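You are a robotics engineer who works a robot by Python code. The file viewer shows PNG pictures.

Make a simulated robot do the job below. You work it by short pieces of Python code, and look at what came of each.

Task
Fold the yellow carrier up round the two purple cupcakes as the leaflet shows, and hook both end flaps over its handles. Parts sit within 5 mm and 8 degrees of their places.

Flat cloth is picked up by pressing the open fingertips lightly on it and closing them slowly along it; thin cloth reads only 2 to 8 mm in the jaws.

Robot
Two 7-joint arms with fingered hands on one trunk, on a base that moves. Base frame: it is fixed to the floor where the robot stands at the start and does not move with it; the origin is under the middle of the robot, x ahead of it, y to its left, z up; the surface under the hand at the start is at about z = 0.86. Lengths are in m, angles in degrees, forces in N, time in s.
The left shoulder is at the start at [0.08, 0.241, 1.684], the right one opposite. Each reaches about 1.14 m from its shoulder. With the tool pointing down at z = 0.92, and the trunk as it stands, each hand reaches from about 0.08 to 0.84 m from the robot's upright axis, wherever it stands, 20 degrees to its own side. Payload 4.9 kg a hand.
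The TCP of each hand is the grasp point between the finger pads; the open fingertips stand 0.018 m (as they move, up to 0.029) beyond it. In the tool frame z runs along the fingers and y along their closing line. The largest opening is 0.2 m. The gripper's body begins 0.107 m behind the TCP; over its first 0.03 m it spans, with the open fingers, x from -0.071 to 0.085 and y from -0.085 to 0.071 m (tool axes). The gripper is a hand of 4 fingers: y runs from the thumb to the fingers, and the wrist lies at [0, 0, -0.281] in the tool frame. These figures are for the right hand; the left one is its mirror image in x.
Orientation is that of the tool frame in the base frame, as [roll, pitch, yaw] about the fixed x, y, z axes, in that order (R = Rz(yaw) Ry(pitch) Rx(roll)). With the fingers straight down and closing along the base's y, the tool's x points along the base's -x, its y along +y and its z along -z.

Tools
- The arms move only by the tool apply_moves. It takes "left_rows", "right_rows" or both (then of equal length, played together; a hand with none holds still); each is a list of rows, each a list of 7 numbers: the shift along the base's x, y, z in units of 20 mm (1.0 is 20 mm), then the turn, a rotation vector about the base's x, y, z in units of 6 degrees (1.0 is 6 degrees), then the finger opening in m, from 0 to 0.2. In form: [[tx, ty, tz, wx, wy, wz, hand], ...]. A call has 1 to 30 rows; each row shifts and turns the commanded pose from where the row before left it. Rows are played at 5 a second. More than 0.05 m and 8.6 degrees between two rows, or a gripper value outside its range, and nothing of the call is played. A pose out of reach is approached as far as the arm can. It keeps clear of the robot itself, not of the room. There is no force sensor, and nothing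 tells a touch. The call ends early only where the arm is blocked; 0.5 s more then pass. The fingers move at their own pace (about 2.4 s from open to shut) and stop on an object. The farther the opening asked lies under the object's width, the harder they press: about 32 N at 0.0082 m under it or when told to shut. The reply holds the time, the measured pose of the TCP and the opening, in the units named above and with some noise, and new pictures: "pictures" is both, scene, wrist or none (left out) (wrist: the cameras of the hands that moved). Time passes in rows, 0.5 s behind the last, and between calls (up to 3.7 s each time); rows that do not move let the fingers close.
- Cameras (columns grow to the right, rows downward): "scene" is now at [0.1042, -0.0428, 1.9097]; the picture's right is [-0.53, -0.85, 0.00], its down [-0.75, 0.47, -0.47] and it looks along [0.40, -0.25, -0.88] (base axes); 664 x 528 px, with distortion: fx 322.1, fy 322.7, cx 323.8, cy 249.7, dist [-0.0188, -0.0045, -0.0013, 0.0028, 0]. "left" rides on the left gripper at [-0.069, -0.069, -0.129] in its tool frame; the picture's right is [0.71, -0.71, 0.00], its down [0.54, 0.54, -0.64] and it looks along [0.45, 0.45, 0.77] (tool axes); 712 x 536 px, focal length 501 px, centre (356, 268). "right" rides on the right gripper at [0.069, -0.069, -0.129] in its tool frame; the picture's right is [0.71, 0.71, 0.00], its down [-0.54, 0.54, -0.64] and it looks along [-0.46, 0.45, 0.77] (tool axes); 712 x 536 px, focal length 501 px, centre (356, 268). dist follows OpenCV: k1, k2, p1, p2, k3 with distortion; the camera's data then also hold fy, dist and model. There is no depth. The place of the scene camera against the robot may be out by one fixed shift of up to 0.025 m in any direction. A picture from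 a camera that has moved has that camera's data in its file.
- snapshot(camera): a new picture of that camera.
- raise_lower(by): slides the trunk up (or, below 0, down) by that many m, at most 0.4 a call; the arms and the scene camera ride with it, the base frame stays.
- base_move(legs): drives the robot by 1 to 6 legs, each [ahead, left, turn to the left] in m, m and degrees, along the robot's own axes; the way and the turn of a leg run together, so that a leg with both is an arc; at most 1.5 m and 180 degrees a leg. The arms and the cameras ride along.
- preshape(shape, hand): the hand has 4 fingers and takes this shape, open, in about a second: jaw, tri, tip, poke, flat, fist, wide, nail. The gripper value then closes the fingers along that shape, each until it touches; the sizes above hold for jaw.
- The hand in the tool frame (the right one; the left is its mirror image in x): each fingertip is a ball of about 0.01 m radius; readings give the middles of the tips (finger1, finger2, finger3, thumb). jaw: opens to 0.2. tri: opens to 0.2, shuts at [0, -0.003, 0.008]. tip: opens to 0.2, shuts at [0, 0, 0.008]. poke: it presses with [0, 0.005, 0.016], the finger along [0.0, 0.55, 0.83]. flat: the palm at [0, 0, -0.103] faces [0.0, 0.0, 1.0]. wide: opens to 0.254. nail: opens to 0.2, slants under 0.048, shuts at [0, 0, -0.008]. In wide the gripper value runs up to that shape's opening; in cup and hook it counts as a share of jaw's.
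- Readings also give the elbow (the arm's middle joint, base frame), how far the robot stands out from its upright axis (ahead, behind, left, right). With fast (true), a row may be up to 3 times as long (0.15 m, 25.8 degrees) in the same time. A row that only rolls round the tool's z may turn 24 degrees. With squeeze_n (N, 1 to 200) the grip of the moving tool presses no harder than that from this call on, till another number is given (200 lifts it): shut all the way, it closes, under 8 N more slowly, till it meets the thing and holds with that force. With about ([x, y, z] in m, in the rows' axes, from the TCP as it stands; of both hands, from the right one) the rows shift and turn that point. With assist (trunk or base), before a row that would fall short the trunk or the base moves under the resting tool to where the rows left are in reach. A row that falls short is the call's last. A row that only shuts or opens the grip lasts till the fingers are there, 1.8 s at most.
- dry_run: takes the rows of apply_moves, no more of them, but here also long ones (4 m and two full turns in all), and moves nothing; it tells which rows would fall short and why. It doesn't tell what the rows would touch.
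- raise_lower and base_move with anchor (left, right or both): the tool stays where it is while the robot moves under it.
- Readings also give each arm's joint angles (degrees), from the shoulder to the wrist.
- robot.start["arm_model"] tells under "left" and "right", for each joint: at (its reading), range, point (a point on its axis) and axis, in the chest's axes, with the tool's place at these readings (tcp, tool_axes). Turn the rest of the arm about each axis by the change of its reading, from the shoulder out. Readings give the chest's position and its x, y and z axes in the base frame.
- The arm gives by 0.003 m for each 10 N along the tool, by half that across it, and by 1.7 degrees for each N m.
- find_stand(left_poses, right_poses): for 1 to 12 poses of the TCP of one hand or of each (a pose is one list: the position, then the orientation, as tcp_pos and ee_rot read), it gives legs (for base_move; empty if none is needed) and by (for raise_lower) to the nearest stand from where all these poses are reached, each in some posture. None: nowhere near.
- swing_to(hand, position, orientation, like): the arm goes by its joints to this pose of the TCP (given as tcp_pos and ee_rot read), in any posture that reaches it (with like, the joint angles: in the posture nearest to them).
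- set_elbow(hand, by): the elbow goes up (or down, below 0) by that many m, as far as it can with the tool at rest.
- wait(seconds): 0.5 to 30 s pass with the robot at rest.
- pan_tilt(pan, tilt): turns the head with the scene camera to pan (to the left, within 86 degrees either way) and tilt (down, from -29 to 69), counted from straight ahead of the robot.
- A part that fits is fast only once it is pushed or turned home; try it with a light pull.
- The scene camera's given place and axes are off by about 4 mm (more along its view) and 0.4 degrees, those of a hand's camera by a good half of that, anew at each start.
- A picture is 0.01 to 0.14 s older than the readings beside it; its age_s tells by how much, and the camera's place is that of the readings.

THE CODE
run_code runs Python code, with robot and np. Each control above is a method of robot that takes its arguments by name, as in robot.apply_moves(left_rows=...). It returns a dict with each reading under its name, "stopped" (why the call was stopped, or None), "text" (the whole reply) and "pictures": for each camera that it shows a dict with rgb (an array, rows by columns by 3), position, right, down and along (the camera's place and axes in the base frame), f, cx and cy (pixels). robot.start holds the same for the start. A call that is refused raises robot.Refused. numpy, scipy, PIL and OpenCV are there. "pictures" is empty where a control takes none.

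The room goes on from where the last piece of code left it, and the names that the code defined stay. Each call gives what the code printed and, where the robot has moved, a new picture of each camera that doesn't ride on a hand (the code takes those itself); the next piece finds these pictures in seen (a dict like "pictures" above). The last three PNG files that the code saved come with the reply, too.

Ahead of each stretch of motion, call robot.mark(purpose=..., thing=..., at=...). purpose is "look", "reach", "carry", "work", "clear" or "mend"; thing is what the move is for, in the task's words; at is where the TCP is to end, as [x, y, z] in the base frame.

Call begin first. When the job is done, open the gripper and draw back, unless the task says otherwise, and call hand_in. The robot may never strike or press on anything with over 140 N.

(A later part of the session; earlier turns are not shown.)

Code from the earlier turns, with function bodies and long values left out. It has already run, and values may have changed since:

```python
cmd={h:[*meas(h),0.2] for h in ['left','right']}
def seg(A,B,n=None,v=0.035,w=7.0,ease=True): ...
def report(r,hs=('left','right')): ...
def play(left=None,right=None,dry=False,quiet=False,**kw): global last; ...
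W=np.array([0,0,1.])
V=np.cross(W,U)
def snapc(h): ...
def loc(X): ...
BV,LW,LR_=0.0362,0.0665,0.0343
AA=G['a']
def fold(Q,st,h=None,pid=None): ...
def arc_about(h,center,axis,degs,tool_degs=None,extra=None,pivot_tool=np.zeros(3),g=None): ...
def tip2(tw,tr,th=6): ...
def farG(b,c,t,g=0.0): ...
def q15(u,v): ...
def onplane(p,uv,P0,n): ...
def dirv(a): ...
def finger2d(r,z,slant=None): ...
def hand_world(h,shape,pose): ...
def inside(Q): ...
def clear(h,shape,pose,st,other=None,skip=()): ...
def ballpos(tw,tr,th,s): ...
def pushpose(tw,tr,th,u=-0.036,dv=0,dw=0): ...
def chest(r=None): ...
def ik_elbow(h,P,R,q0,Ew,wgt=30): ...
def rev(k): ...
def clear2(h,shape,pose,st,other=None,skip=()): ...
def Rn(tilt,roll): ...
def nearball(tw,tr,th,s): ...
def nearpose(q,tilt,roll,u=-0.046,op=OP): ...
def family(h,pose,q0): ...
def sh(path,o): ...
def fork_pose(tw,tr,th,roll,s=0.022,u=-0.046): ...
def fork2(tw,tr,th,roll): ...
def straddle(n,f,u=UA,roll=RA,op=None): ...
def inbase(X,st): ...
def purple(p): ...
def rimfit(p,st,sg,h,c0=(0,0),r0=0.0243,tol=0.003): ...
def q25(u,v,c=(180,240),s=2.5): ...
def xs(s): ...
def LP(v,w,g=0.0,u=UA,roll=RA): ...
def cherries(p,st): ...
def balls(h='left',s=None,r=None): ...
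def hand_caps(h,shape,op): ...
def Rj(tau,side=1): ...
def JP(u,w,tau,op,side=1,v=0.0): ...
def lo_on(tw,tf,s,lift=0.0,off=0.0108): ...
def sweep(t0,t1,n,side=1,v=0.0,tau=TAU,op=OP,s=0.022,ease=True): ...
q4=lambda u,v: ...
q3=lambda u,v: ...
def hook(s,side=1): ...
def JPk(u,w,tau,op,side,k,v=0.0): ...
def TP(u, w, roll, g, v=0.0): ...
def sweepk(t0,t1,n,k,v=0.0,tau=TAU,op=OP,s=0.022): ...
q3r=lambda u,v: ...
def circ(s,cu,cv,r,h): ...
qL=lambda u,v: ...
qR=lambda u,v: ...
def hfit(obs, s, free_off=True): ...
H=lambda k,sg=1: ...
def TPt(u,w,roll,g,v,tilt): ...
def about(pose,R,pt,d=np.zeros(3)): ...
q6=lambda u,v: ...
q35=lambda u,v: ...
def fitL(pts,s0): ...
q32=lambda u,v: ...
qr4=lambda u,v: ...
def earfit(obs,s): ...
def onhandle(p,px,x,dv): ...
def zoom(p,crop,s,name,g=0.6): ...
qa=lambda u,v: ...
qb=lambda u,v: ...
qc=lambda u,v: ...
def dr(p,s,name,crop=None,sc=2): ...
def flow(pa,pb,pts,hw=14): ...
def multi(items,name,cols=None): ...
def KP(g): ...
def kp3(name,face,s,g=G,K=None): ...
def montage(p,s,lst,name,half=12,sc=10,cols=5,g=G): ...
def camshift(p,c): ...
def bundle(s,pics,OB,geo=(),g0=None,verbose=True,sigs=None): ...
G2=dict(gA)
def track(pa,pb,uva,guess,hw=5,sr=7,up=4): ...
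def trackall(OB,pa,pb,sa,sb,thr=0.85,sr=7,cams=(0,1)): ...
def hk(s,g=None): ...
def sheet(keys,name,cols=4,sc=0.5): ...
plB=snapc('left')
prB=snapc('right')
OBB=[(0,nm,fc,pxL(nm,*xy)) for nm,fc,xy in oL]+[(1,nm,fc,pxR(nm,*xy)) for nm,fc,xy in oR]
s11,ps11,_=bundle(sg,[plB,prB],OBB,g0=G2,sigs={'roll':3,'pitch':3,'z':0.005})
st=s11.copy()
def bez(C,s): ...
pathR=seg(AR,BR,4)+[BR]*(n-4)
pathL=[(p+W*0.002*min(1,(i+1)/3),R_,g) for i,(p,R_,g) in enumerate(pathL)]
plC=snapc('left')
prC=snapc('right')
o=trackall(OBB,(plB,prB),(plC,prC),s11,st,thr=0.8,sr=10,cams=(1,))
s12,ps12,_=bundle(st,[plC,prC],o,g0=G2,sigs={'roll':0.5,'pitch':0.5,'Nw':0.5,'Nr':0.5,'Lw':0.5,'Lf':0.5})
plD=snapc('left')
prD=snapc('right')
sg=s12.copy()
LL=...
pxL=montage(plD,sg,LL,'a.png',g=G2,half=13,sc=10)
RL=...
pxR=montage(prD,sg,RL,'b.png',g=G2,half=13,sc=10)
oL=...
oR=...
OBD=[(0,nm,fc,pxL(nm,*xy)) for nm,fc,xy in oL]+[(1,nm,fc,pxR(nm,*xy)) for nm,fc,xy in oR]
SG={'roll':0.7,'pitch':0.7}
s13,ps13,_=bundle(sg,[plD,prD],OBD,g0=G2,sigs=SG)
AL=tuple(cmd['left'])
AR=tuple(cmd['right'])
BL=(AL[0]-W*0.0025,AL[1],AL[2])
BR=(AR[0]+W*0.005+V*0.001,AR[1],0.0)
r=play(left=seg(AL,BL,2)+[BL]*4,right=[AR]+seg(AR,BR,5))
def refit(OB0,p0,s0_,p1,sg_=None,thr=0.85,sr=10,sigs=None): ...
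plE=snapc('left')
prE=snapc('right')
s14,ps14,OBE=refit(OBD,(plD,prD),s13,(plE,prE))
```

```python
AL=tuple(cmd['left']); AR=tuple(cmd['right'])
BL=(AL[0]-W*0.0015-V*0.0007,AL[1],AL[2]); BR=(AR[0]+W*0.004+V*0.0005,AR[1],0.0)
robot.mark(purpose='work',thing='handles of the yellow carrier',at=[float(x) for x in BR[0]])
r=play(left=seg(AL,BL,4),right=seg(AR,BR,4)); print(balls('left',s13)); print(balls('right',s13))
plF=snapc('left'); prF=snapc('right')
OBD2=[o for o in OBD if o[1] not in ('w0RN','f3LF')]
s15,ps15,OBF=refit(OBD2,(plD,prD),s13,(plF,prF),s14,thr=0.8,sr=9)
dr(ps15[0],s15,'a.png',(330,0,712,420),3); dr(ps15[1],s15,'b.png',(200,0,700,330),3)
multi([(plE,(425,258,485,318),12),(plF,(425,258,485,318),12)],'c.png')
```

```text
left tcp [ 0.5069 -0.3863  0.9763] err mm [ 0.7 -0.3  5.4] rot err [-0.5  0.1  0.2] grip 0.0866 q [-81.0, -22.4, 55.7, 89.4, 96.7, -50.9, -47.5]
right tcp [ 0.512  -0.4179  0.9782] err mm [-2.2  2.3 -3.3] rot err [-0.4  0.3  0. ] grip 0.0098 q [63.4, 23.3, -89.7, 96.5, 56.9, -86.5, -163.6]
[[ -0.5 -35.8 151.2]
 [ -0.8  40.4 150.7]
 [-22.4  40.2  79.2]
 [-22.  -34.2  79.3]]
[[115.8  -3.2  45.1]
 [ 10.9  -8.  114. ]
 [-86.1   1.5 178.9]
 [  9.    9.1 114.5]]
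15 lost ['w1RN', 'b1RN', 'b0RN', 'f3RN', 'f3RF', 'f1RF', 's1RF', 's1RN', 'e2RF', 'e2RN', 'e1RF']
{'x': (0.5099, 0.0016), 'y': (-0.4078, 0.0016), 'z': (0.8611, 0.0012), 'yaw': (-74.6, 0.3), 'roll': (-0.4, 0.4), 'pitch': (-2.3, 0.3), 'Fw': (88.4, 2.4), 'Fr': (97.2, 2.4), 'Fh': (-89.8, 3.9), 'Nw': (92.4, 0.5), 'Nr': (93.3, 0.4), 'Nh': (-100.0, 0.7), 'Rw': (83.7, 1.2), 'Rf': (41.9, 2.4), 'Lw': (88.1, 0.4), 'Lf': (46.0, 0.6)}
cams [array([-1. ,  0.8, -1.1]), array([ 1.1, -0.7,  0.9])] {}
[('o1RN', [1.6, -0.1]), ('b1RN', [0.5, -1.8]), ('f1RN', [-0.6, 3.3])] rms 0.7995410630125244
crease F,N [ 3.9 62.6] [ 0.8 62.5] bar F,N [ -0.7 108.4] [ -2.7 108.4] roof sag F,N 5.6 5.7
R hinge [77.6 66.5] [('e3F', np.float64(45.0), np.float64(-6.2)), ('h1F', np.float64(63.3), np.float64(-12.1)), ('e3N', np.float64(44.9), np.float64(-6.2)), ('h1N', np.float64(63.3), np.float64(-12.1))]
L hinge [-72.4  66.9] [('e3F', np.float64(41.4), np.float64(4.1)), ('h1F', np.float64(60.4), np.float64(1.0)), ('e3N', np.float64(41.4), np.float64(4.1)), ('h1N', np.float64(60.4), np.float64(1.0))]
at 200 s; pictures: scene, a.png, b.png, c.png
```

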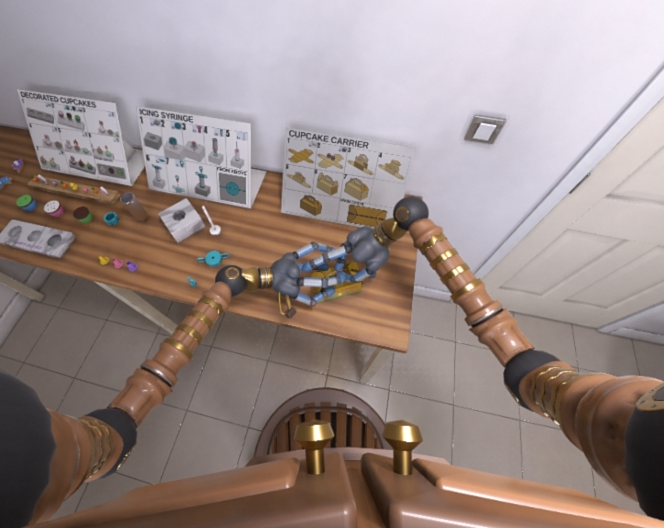

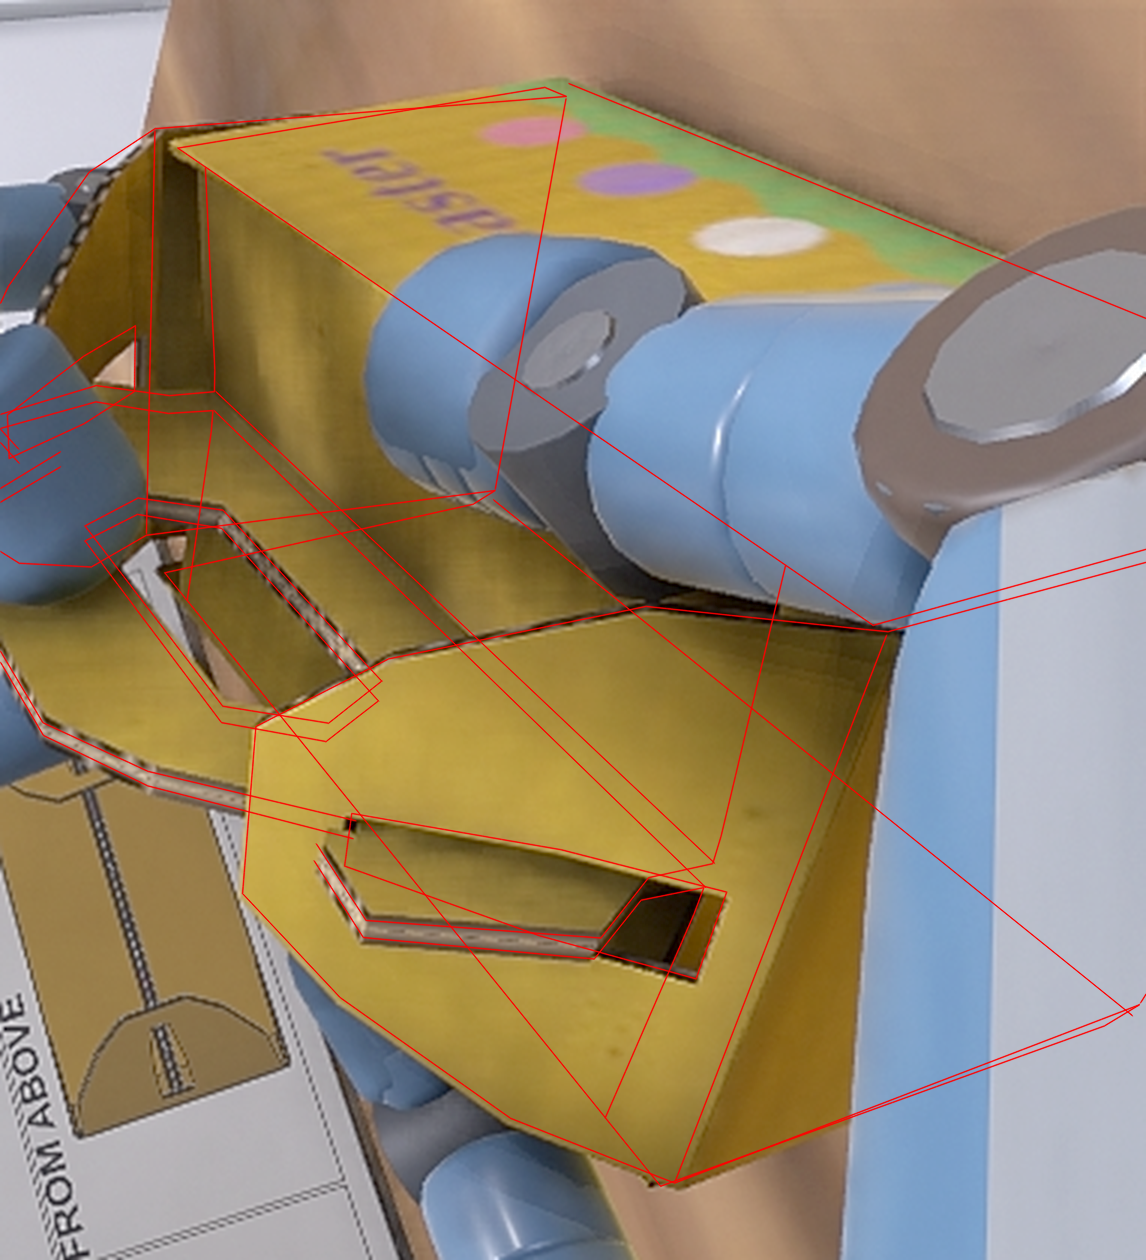

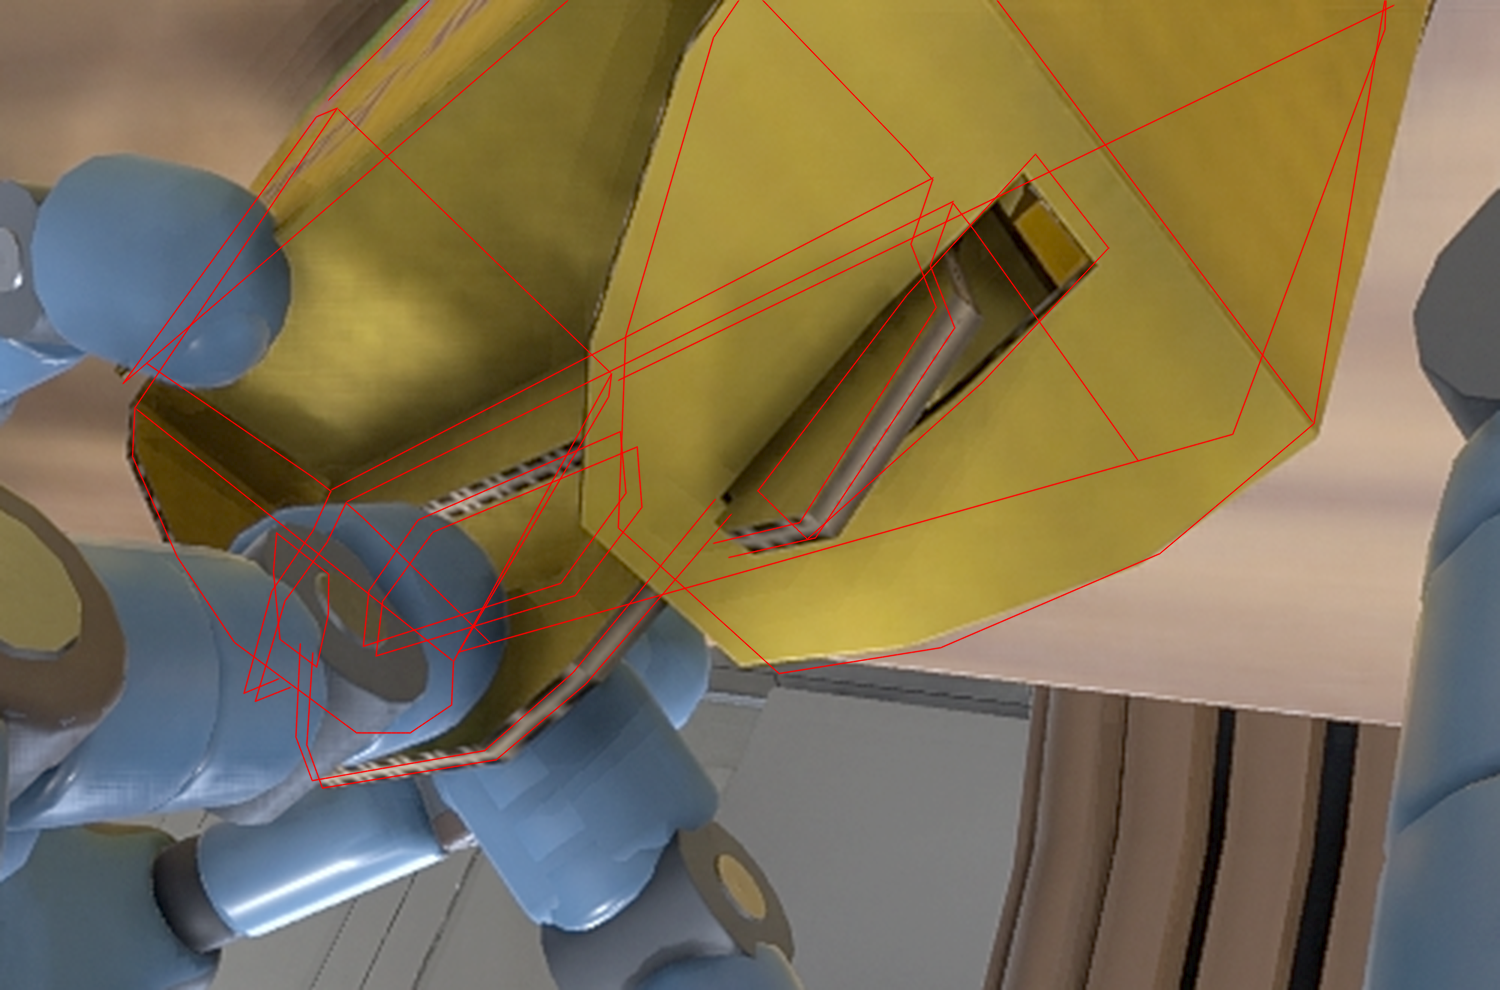

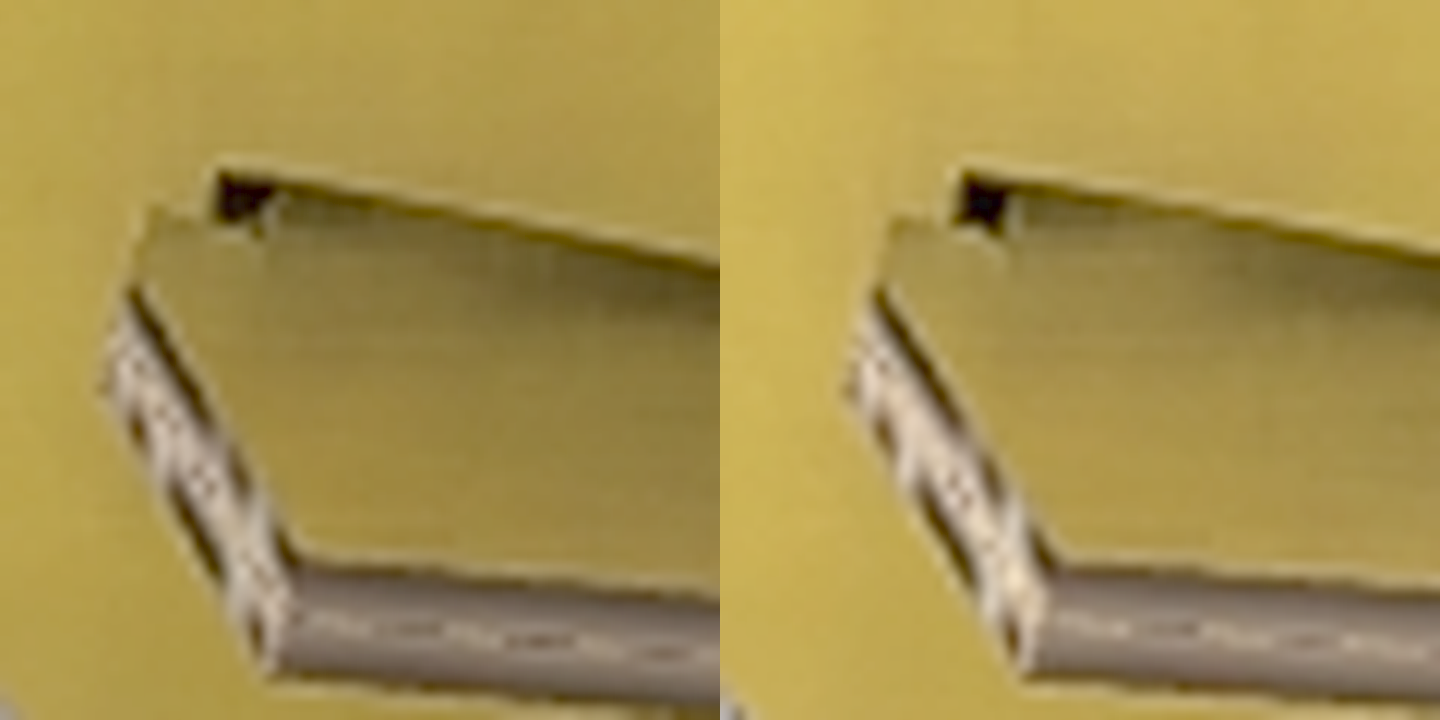

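```python
AL=tuple(cmd['left']); AR=tuple(cmd['right'])
BL=(AL[0]-V*0.0022-W*0.001,AL[1],AL[2]); BR=(AR[0]+V*0.0022-W*0.001,AR[1],0.0)
robot.mark(purpose='work',thing='handles of the yellow carrier',at=[float(x) for x in BR[0]])
r=play(left=seg(AL,BL,4),right=seg(AR,BR,4)); print(balls('left',s13)); print(balls('right',s13))
plG=snapc('left'); prG=snapc('right')
def refit2(OB0,p0,s0_,p1,sg_,thr=0.8,sr=9,sigs=None):
    # left camera: guess by the model; right camera rides with the handles, so guess the same pixels
    o=trackall(OB0,p0,p1,s0_,sg_,thr=thr,sr=sr,cams=(0,))
    for i,nm,fc,uv in OB0:
        if i==1 and 6<uv[1]:
            q,sc=track(p0[1],p1[1],uv,uv,sr=sr)
            if sc>thr: o.append((i,nm,fc,q))
    print(len(o),'lost',[a[1] for a in OB0 if a[1] not in [b[1] for b in o if b[0]==a[0]]])
    s_,ps_,_=bundle(sg_,list(p1),o,g0=G2,sigs=sigs or {'roll':1.5,'pitch':1.5,'z':0.002}); hk(s_); return s_,ps_,o
sg=s14.copy(); sg[4:6]=[-0.4,-2.0]
s15,ps15,OBF=refit2(OBD2,(plD,prD),s13,(plF,prF),sg)
s16,ps16,OBG=refit2(OBF,(plF,prF),s15,(plG,prG),s15)
dr(ps16[0],s16,'a.png',(330,0,712,420),3); dr(ps16[1],s16,'b.png',(200,0,700,330),3)
multi([(plF,(425,258,495,328),10),(plG,(425,258,495,328),10),(plF,(365,25,435,95),10),(plG,(365,25,435,95),10)],'c.png',2)
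```

```text
left tcp [ 0.5039 -0.3882  0.9725] err mm [-0.2 -1.7  2.6] rot err [-0.1 -0.  -0.1] grip 0.0889 q [-80.6, -22.5, 55.0, 89.4, 96.5, -50.7, -48.0]
right tcp [ 0.514  -0.4189  0.9797] err mm [-2.3  0.8 -0.8] rot err [-0.2  0.4  0.1] grip 0.0104 q [63.0, 23.5, -89.2, 96.4, 57.1, -86.4, -163.5]
[[ -2.2 -34.9 142.2]
 [ -1.1  32.  143. ]
 [-21.1  35.6  80. ]
 [-22.4 -42.1  71.6]]
[[117.   -1.3  46.2]
 [ 11.8  -6.3 116.8]
 [-84.5   3.  180.8]
 [ 10.5  10.8 116. ]]
23 lost ['w1RN', 'b1RN', 'b0RN']
{'x': (0.5116, 0.0012), 'y': (-0.4101, 0.0013), 'z': (0.8627, 0.001), 'yaw': (-74.5, 0.2), 'roll': (-0.1, 0.3), 'pitch': (-2.6, 0.3), 'Fw': (89.2, 0.3), 'Fr': (97.7, 0.4), 'Fh': (-93.8, 0.8), 'Nw': (93.2, 0.3), 'Nr': (93.5, 0.4), 'Nh': (-100.6, 0.6), 'Rw': (87.2, 0.2), 'Rf': (47.0, 0.7), 'Lw': (87.4, 0.2), 'Lf': (46.2, 0.6)}
cams [array([ 0.1, -0.9, -0.5]), array([-0.1,  0.9, -0.4])] {}
[('o1RN', [1.8, -0.1]), ('s1RN', [0.1, -1.0])] rms 0.4780646059160594
crease F,N [ 3.1 61.9] [ 1.6 61.8] bar F,N [  0.7 107.8] [ -1.5 107.7] roof sag F,N 6.8 6.7
R hinge [73.4 66.8] [('e3F', np.float64(41.8), np.float64(3.1)), ('h1F', np.float64(60.8), np.float64(-0.0)), ('e3N', np.float64(41.7), np.float64(3.0)), ('h1N', np.float64(60.7), np.float64(-0.1))]
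L hinge [-73.2  66.8] [('e3F', np.float64(41.6), np.float64(2.8)), ('h1F', np.float64(60.6), np.float64(-0.5)), ('e3N', np.float64(41.6), np.float64(2.8)), ('h1N', np.float64(60.6), np.float64(-0.6))]
21 lost ['r1RN', 'f3RN']
{'x': (0.5116, 0.0014), 'y': (-0.4102, 0.0013), 'z': (0.8636, 0.001), 'yaw': (-74.7, 0.3), 'roll': (-1.0, 0.4), 'pitch': (-2.2, 0.3), 'Fw': (90.3, 0.3), 'Fr': (96.2, 0.5), 'Fh': (-99.3, 0.7), 'Nw': (93.2, 0.3), 'Nr': (93.4, 0.5), 'Nh': (-97.0, 0.7), 'Rw': (87.0, 0.2), 'Rf': (47.9, 0.9), 'Lw': (86.9, 0.2), 'Lf': (44.0, 0.8)}
cams [array([-0.7, -0.3, -0.1]), array([ 0.7,  0.3, -0.3])] {}
[('f3LN', [0.8, -1.4]), ('f2LN', [-16.5, 3.8]), ('b1LF', [-6.4, 1.5]), ('s1LN', [2.3, -1.2]), ('o1RN', [-0.1, 1.1]), ('b1RN', [-0.8, 14.0]), ('f1RN', [-1.3, -0.5]), ('s1RN', [2.6, -3.2])] rms 3.650801394000614
crease F,N [ 1.8 62.1] [ 1.7 61.9] bar F,N [  4. 108.] [  1.3 107.9] roof sag F,N 6.5 6.6
R hinge [73.7 66.8] [('e3F', np.float64(42.1), np.float64(3.5)), ('h1F', np.float64(61.2), np.float64(0.6)), ('e3N', np.float64(42.0), np.float64(3.4)), ('h1N', np.float64(61.1), np.float64(0.5))]
L hinge [-73.9  66.8] [('e3F', np.float64(42.3), np.float64(0.5)), ('h1F', np.float64(61.1), np.float64(-3.7)), ('e3N', np.float64(42.2), np.float64(0.4)), ('h1N', np.float64(61.0), np.float64(-3.8))]
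at 202 s; pictures: scene, a.png, b.png, c.png
```

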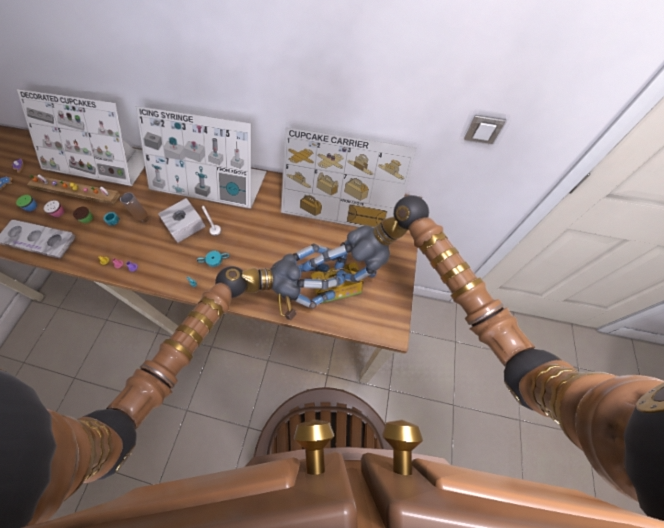

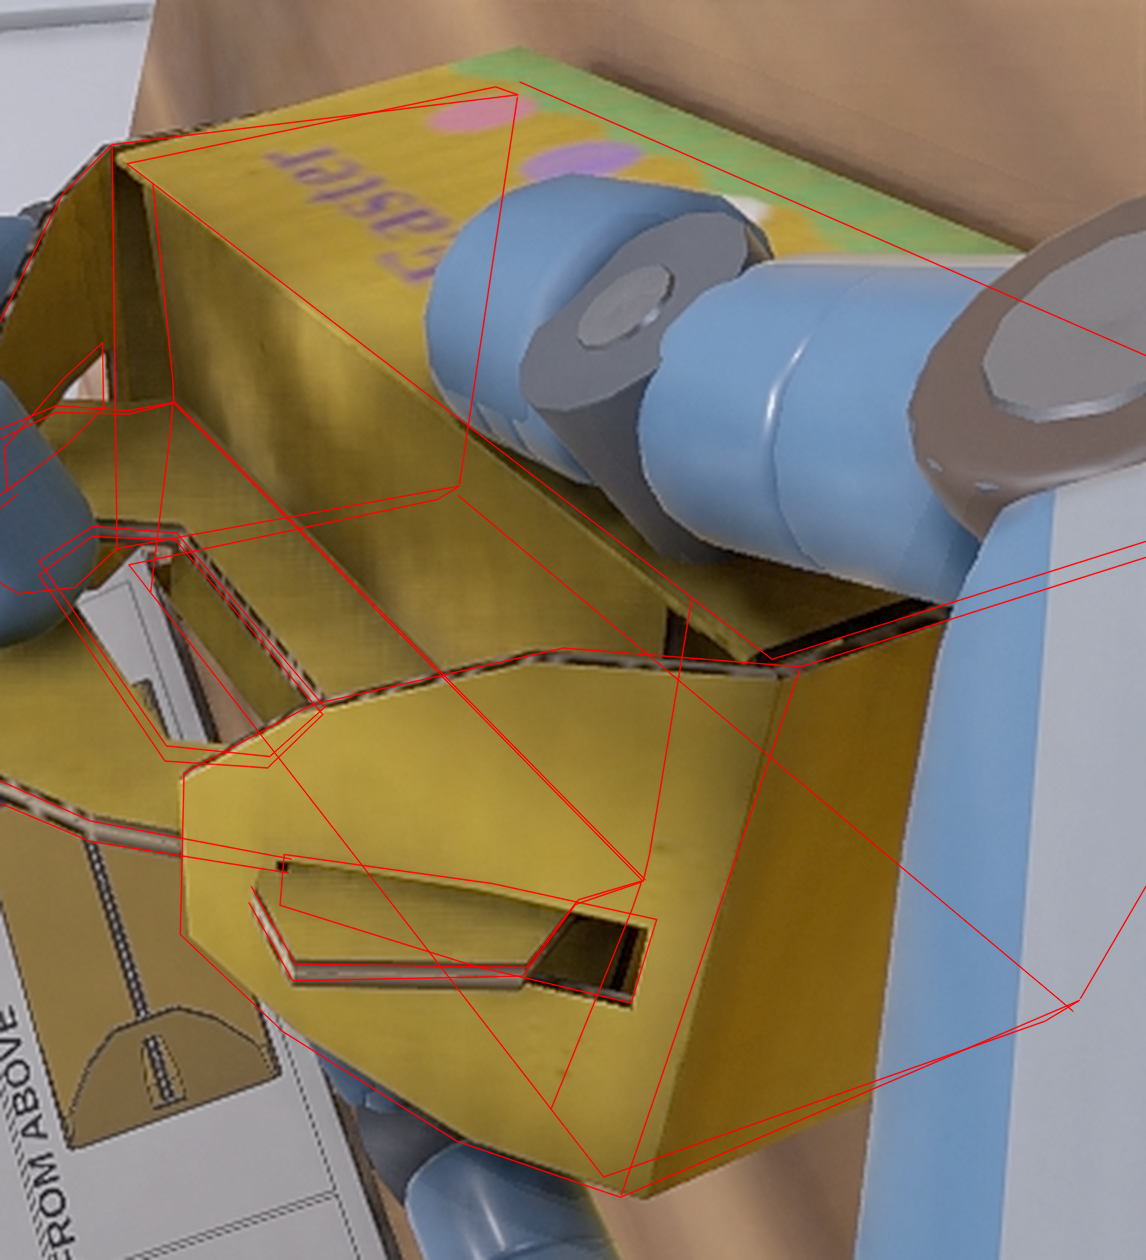

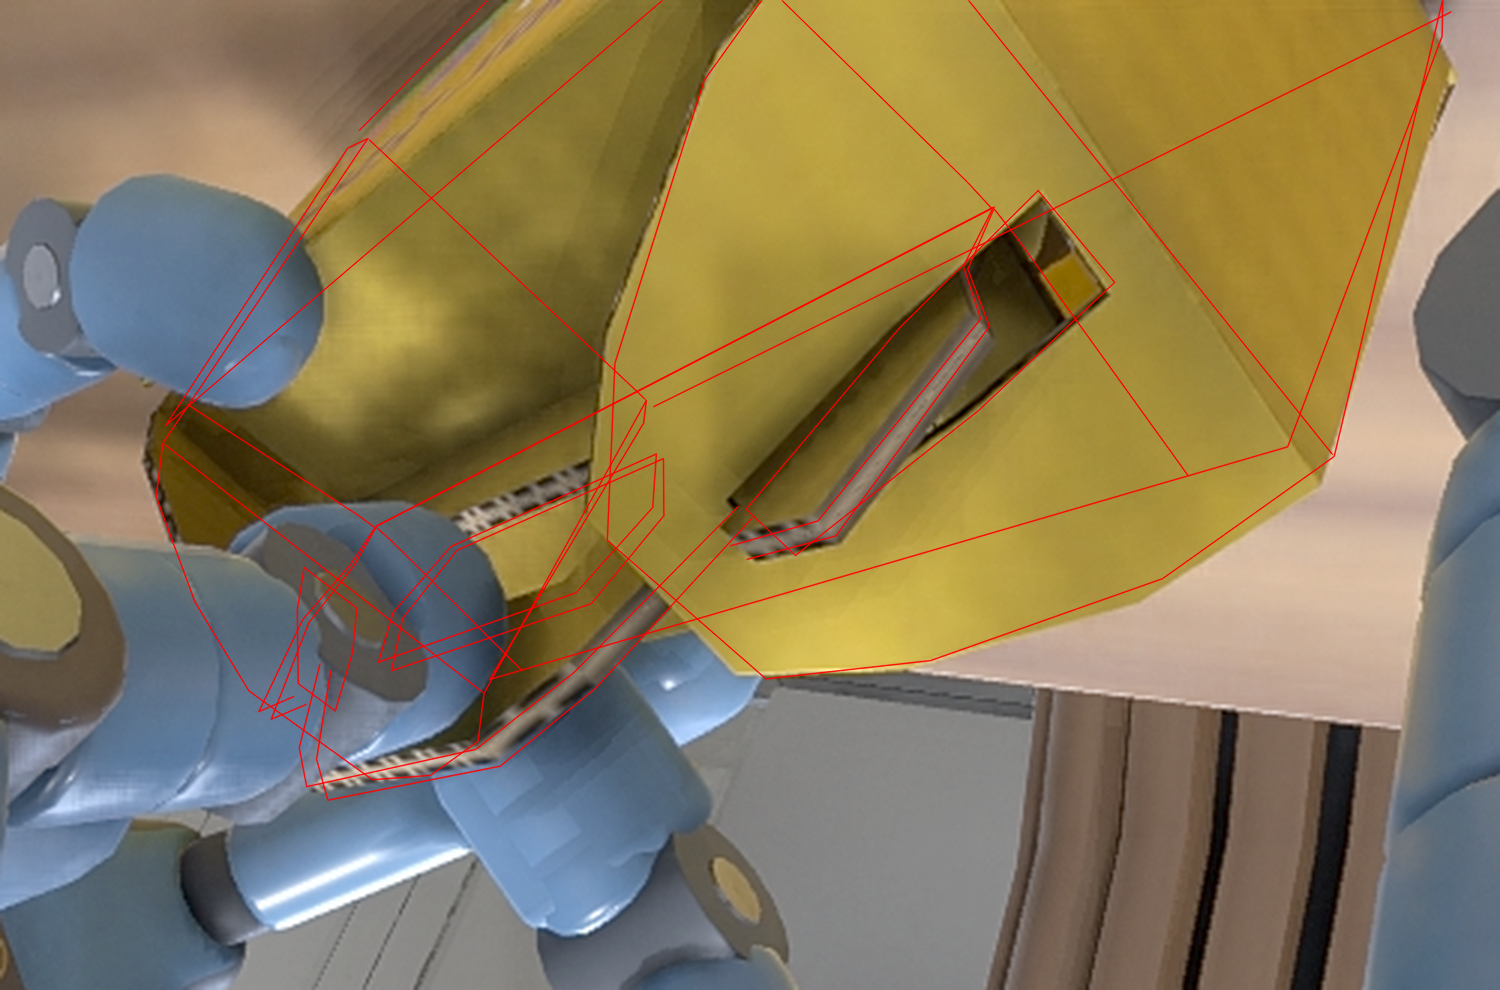

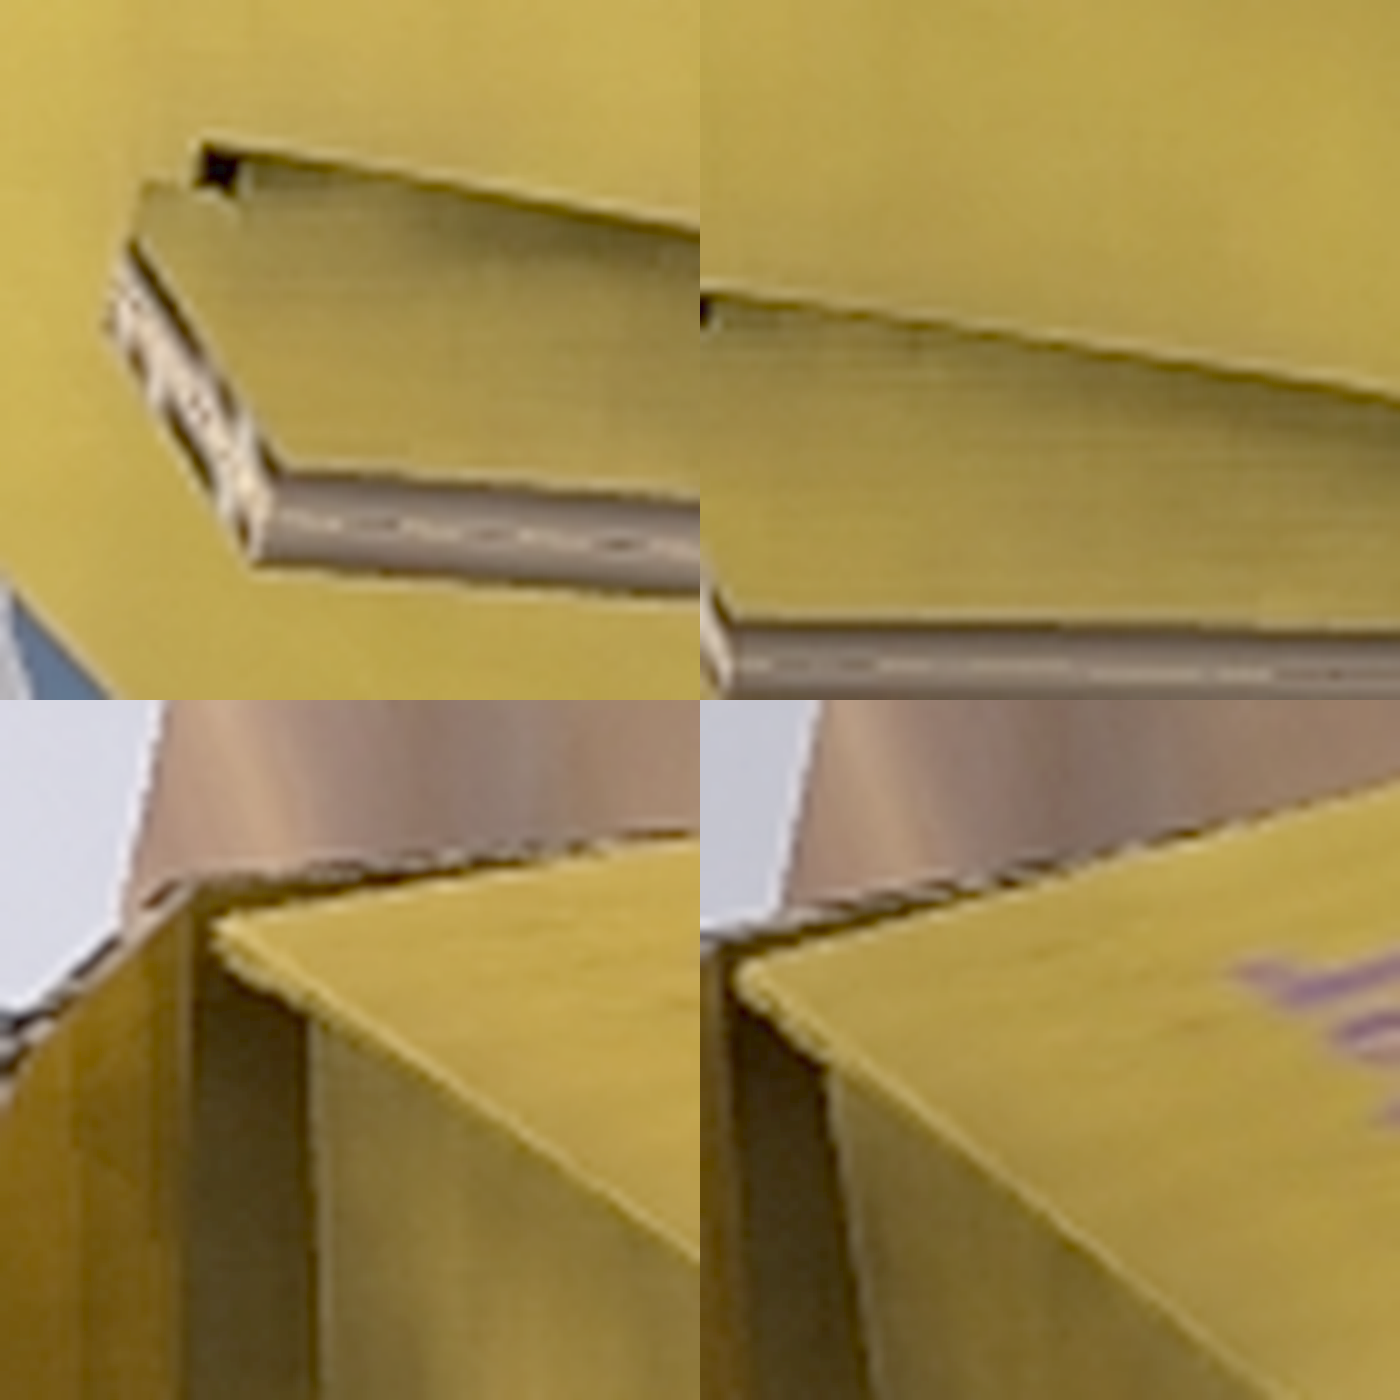

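```python
sg=s15.copy(); sg[:6]=[0.5025,-0.412,0.867,-74.6,-7,-2.2]
LL=[('w0RN',-1),('w1RN',-1),('r0RN',-1),('r1RN',-1),('b1RN',1),('f3LN',-1),('f3LF',-1),('f1LN',-1),('b1LF',-1),('s1LN',-1),('s1LF',-1),('e2LN',-1),('e2LF',-1),('e1LN',-1),('b1LN',-1),('w1LN',-1),('r0LN',-1),('o1RN',-1)]
pxL=montage(plG,sg,LL,'a.png',g=G2,half=15,sc=9)
RL=[('b0RN',-1),('b1RN',-1),('f1RN',-1),('f3RN',-1),('f3RF',-1),('f1RF',-1),('s1RF',-1),('s1RN',-1),('e2RF',-1),('e2RN',-1),('e1RF',-1),('h2RF',-1),('w1LF',-1),('b1LF',1)]
pxR=montage(prG,sg,RL,'b.png',g=G2,half=15,sc=9); dr(plG,sg,'c.png',None,2)
```

```text
at 202 s; pictures: a.png, b.png, c.png
```

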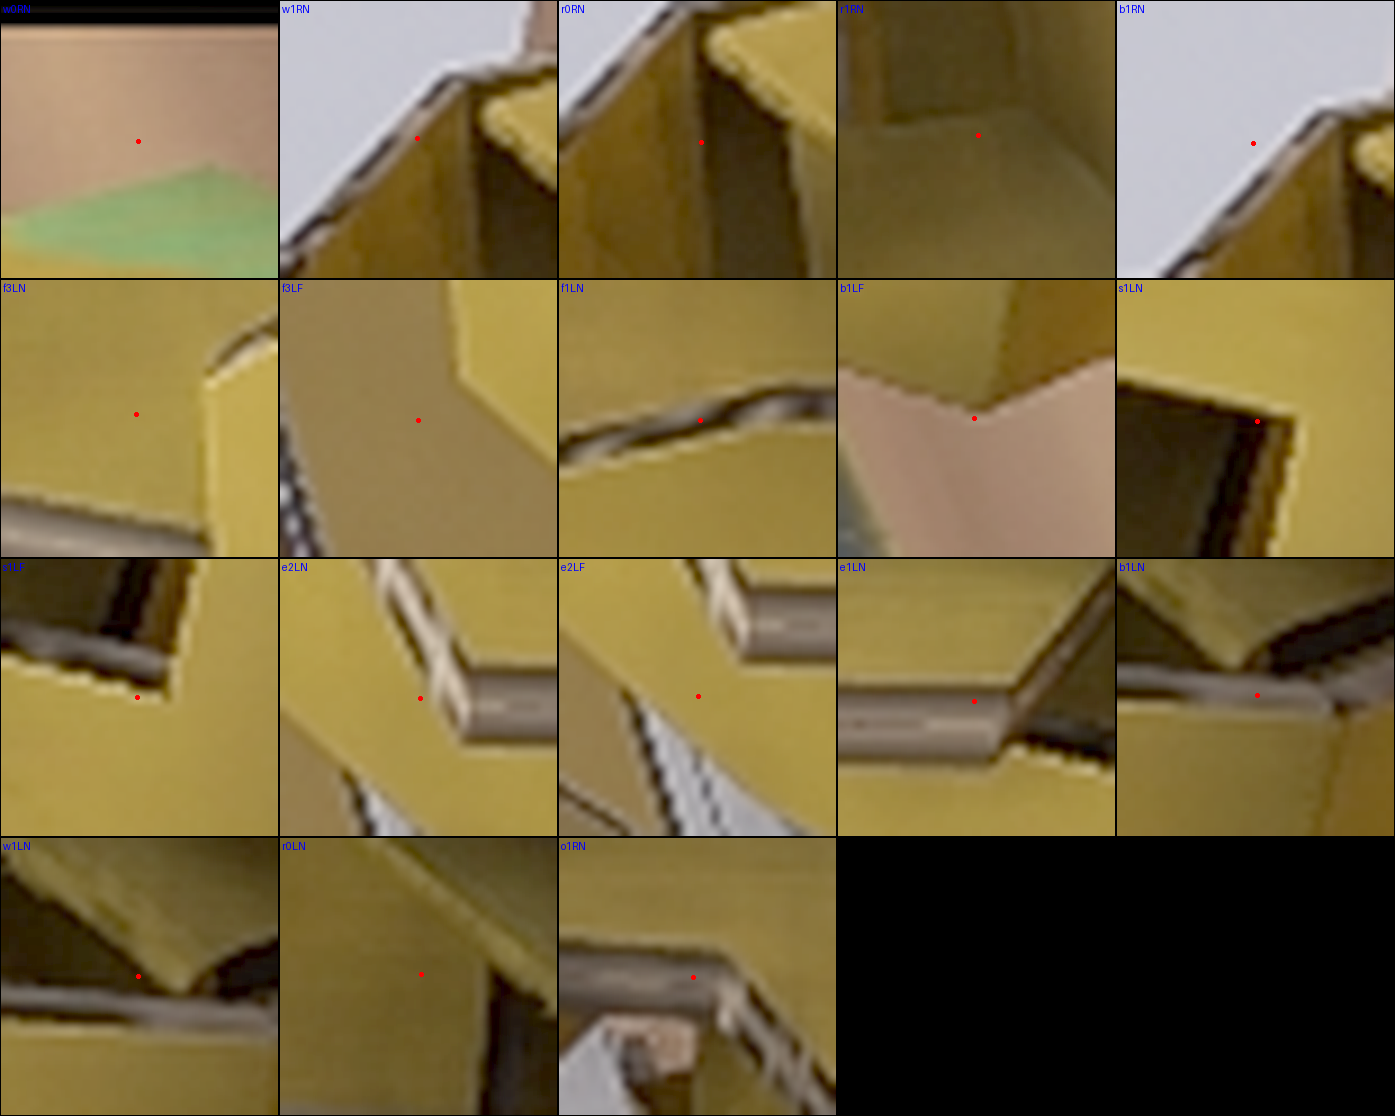

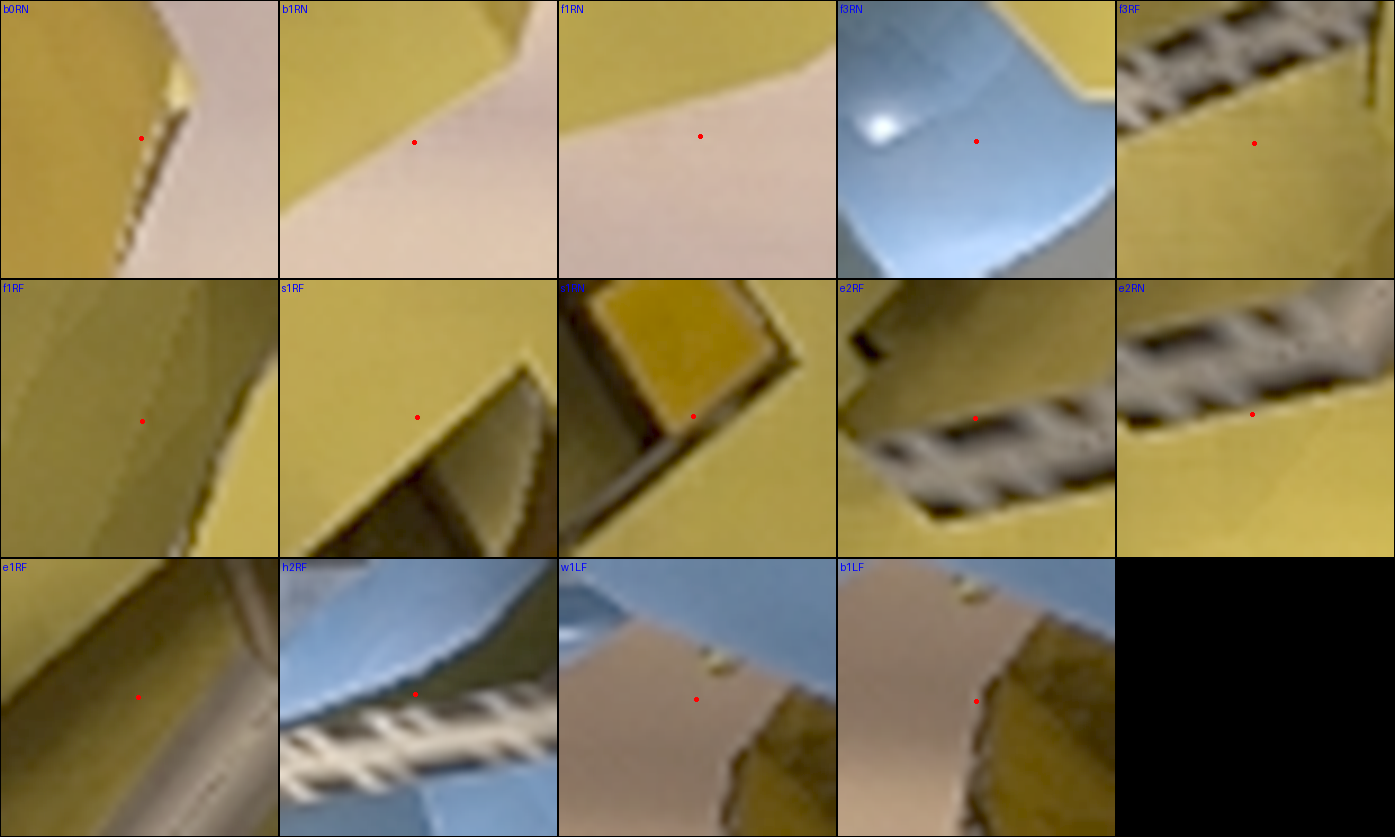

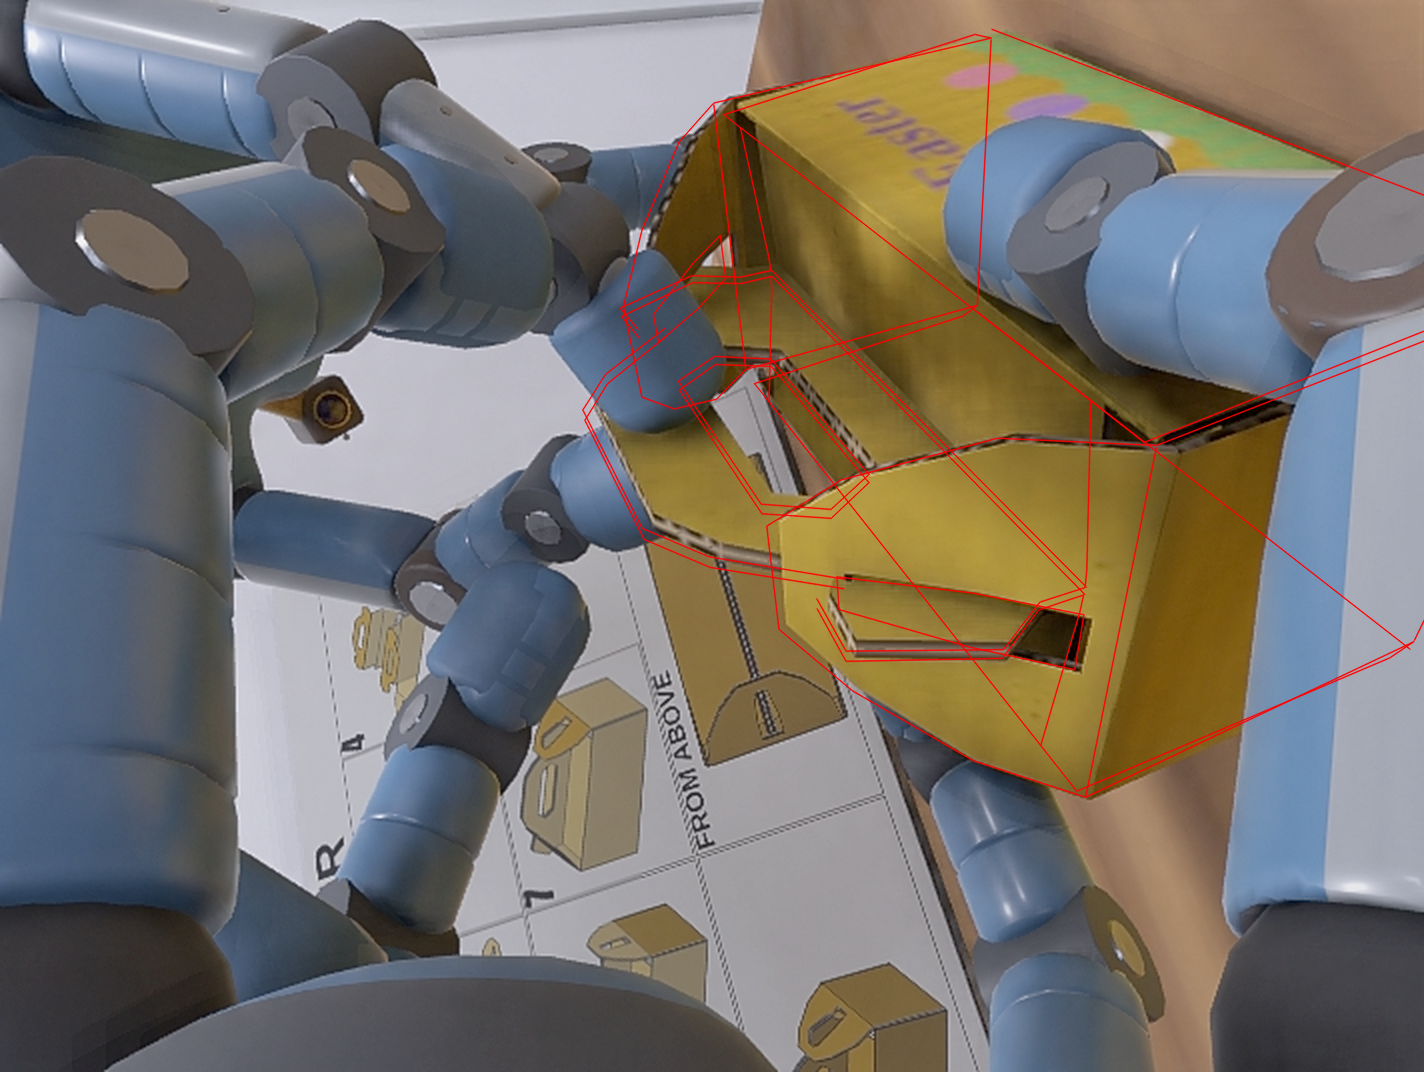

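```python
oL=[('w0RN',-1,(212,162)),('w1RN',-1,(482,110)),('r0RN',-1,(788,118)),('r1RN',-1,(1022,106)),('b1RN',1,(1338,118)),('f3LN',-1,(204,379)),('f3LF',-1,(457,381)),('f1LN',-1,(775,420)),('b1LF',-1,(985,414)),('s1LN',-1,(1296,417)),('s1LF',-1,(168,695)),('e2LN',-1,(474,665)),('e2LF',-1,(745,662)),('e1LN',-1,(1010,686)),('b1LN',-1,(1340,714)),('w1LN',-1,(205,968)),('r0LN',-1,(484,950)),('o1RN',-1,(728,955))]
oR=[('b0RN',-1,(175,62)),('b1RN',-1,(518,62)),('f1RN',-1,(806,68)),('f3RN',-1,(1082,100)),('f3RF',-1,(1368,120)),('s1RF',-1,(524,364)),('s1RN',-1,(802,362)),('e2RN',-1,(1385,378)),('e1RF',-1,(243,650)),('h2RF',-1,(550,678)),('b1LF',1,(1000,678))]
OBG=[(0,nm,fc,pxL(nm,*xy)) for nm,fc,xy in oL]+[(1,nm,fc,pxR(nm,*xy)) for nm,fc,xy in oR]
s16,ps16,_=bundle(sg,[plG,prG],OBG,g0=G2,sigs={'roll':10,'pitch':3,'z':0.005}); hk(s16)
print(balls('left',s16)); print(balls('right',s16))
print(((fold(np.array([[a*AA,b*BV] for a in (1,-1) for b in (1,-1)])*0.9999,s16)[0][:,2]-0.8594)*1000).round(1))
dr(ps16[0],s16,'a.png',(330,0,712,420),3); dr(ps16[1],s16,'b.png',(200,0,700,330),3); zoom(plG,(405,275,465,335),14,'c.png')
```

```text
{'x': (0.5041, 0.0012), 'y': (-0.4119, 0.0012), 'z': (0.8646, 0.0011), 'yaw': (-75.1, 0.2), 'roll': (-5.6, 0.2), 'pitch': (-1.7, 0.2), 'Fw': (88.6, 0.3), 'Fr': (98.3, 0.4), 'Fh': (-92.4, 0.7), 'Nw': (92.7, 0.2), 'Nr': (94.1, 0.3), 'Nh': (-99.9, 0.4), 'Rw': (87.1, 0.2), 'Rf': (47.2, 0.6), 'Lw': (87.2, 0.1), 'Lf': (46.9, 0.3)}
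cams [array([-0.7, -0.3,  0.2]), array([0.6, 0.3, 0. ])] {}
[('r0RN', [-1.7, -0.6]), ('b1RN', [-1.2, 0.7]), ('e2LN', [-1.2, 0.1]), ('b1LN', [-1.0, -0.3]), ('r0LN', [0.9, 1.4]), ('o1RN', [1.5, -0.4])] rms 0.6258142605155107
crease F,N [ 3.8 61.8] [ 1.  61.9] bar F,N [  0.2 107.7] [ -1.5 107.8] roof sag F,N 6.9 6.7
R hinge [73.6 66.8] [('e3F', np.float64(41.8), np.float64(2.9)), ('h1F', np.float64(60.8), np.float64(-0.3)), ('e3N', np.float64(41.9), np.float64(2.9)), ('h1N', np.float64(60.9), np.float64(-0.2))]
L hinge [-73.4  66.8] [('e3F', np.float64(41.7), np.float64(2.9)), ('h1F', np.float64(60.7), np.float64(-0.2)), ('e3N', np.float64(41.8), np.float64(3.0)), ('h1N', np.float64(60.8), np.float64(-0.1))]
[[ -3.  -41.  134.4]
 [ -1.1  25.5 141.2]
 [-23.3  34.9  79.5]
 [-25.6 -41.7  64.2]]
[[113.3   0.3  37.8]
 [ 10.5 -10.4 111.2]
 [-83.4  -6.3 179.1]
 [  9.3   6.7 112. ]]
[ 3.1 10.1 -1.2  5.9]
at 202 s; pictures: a.png, b.png, c.png
```

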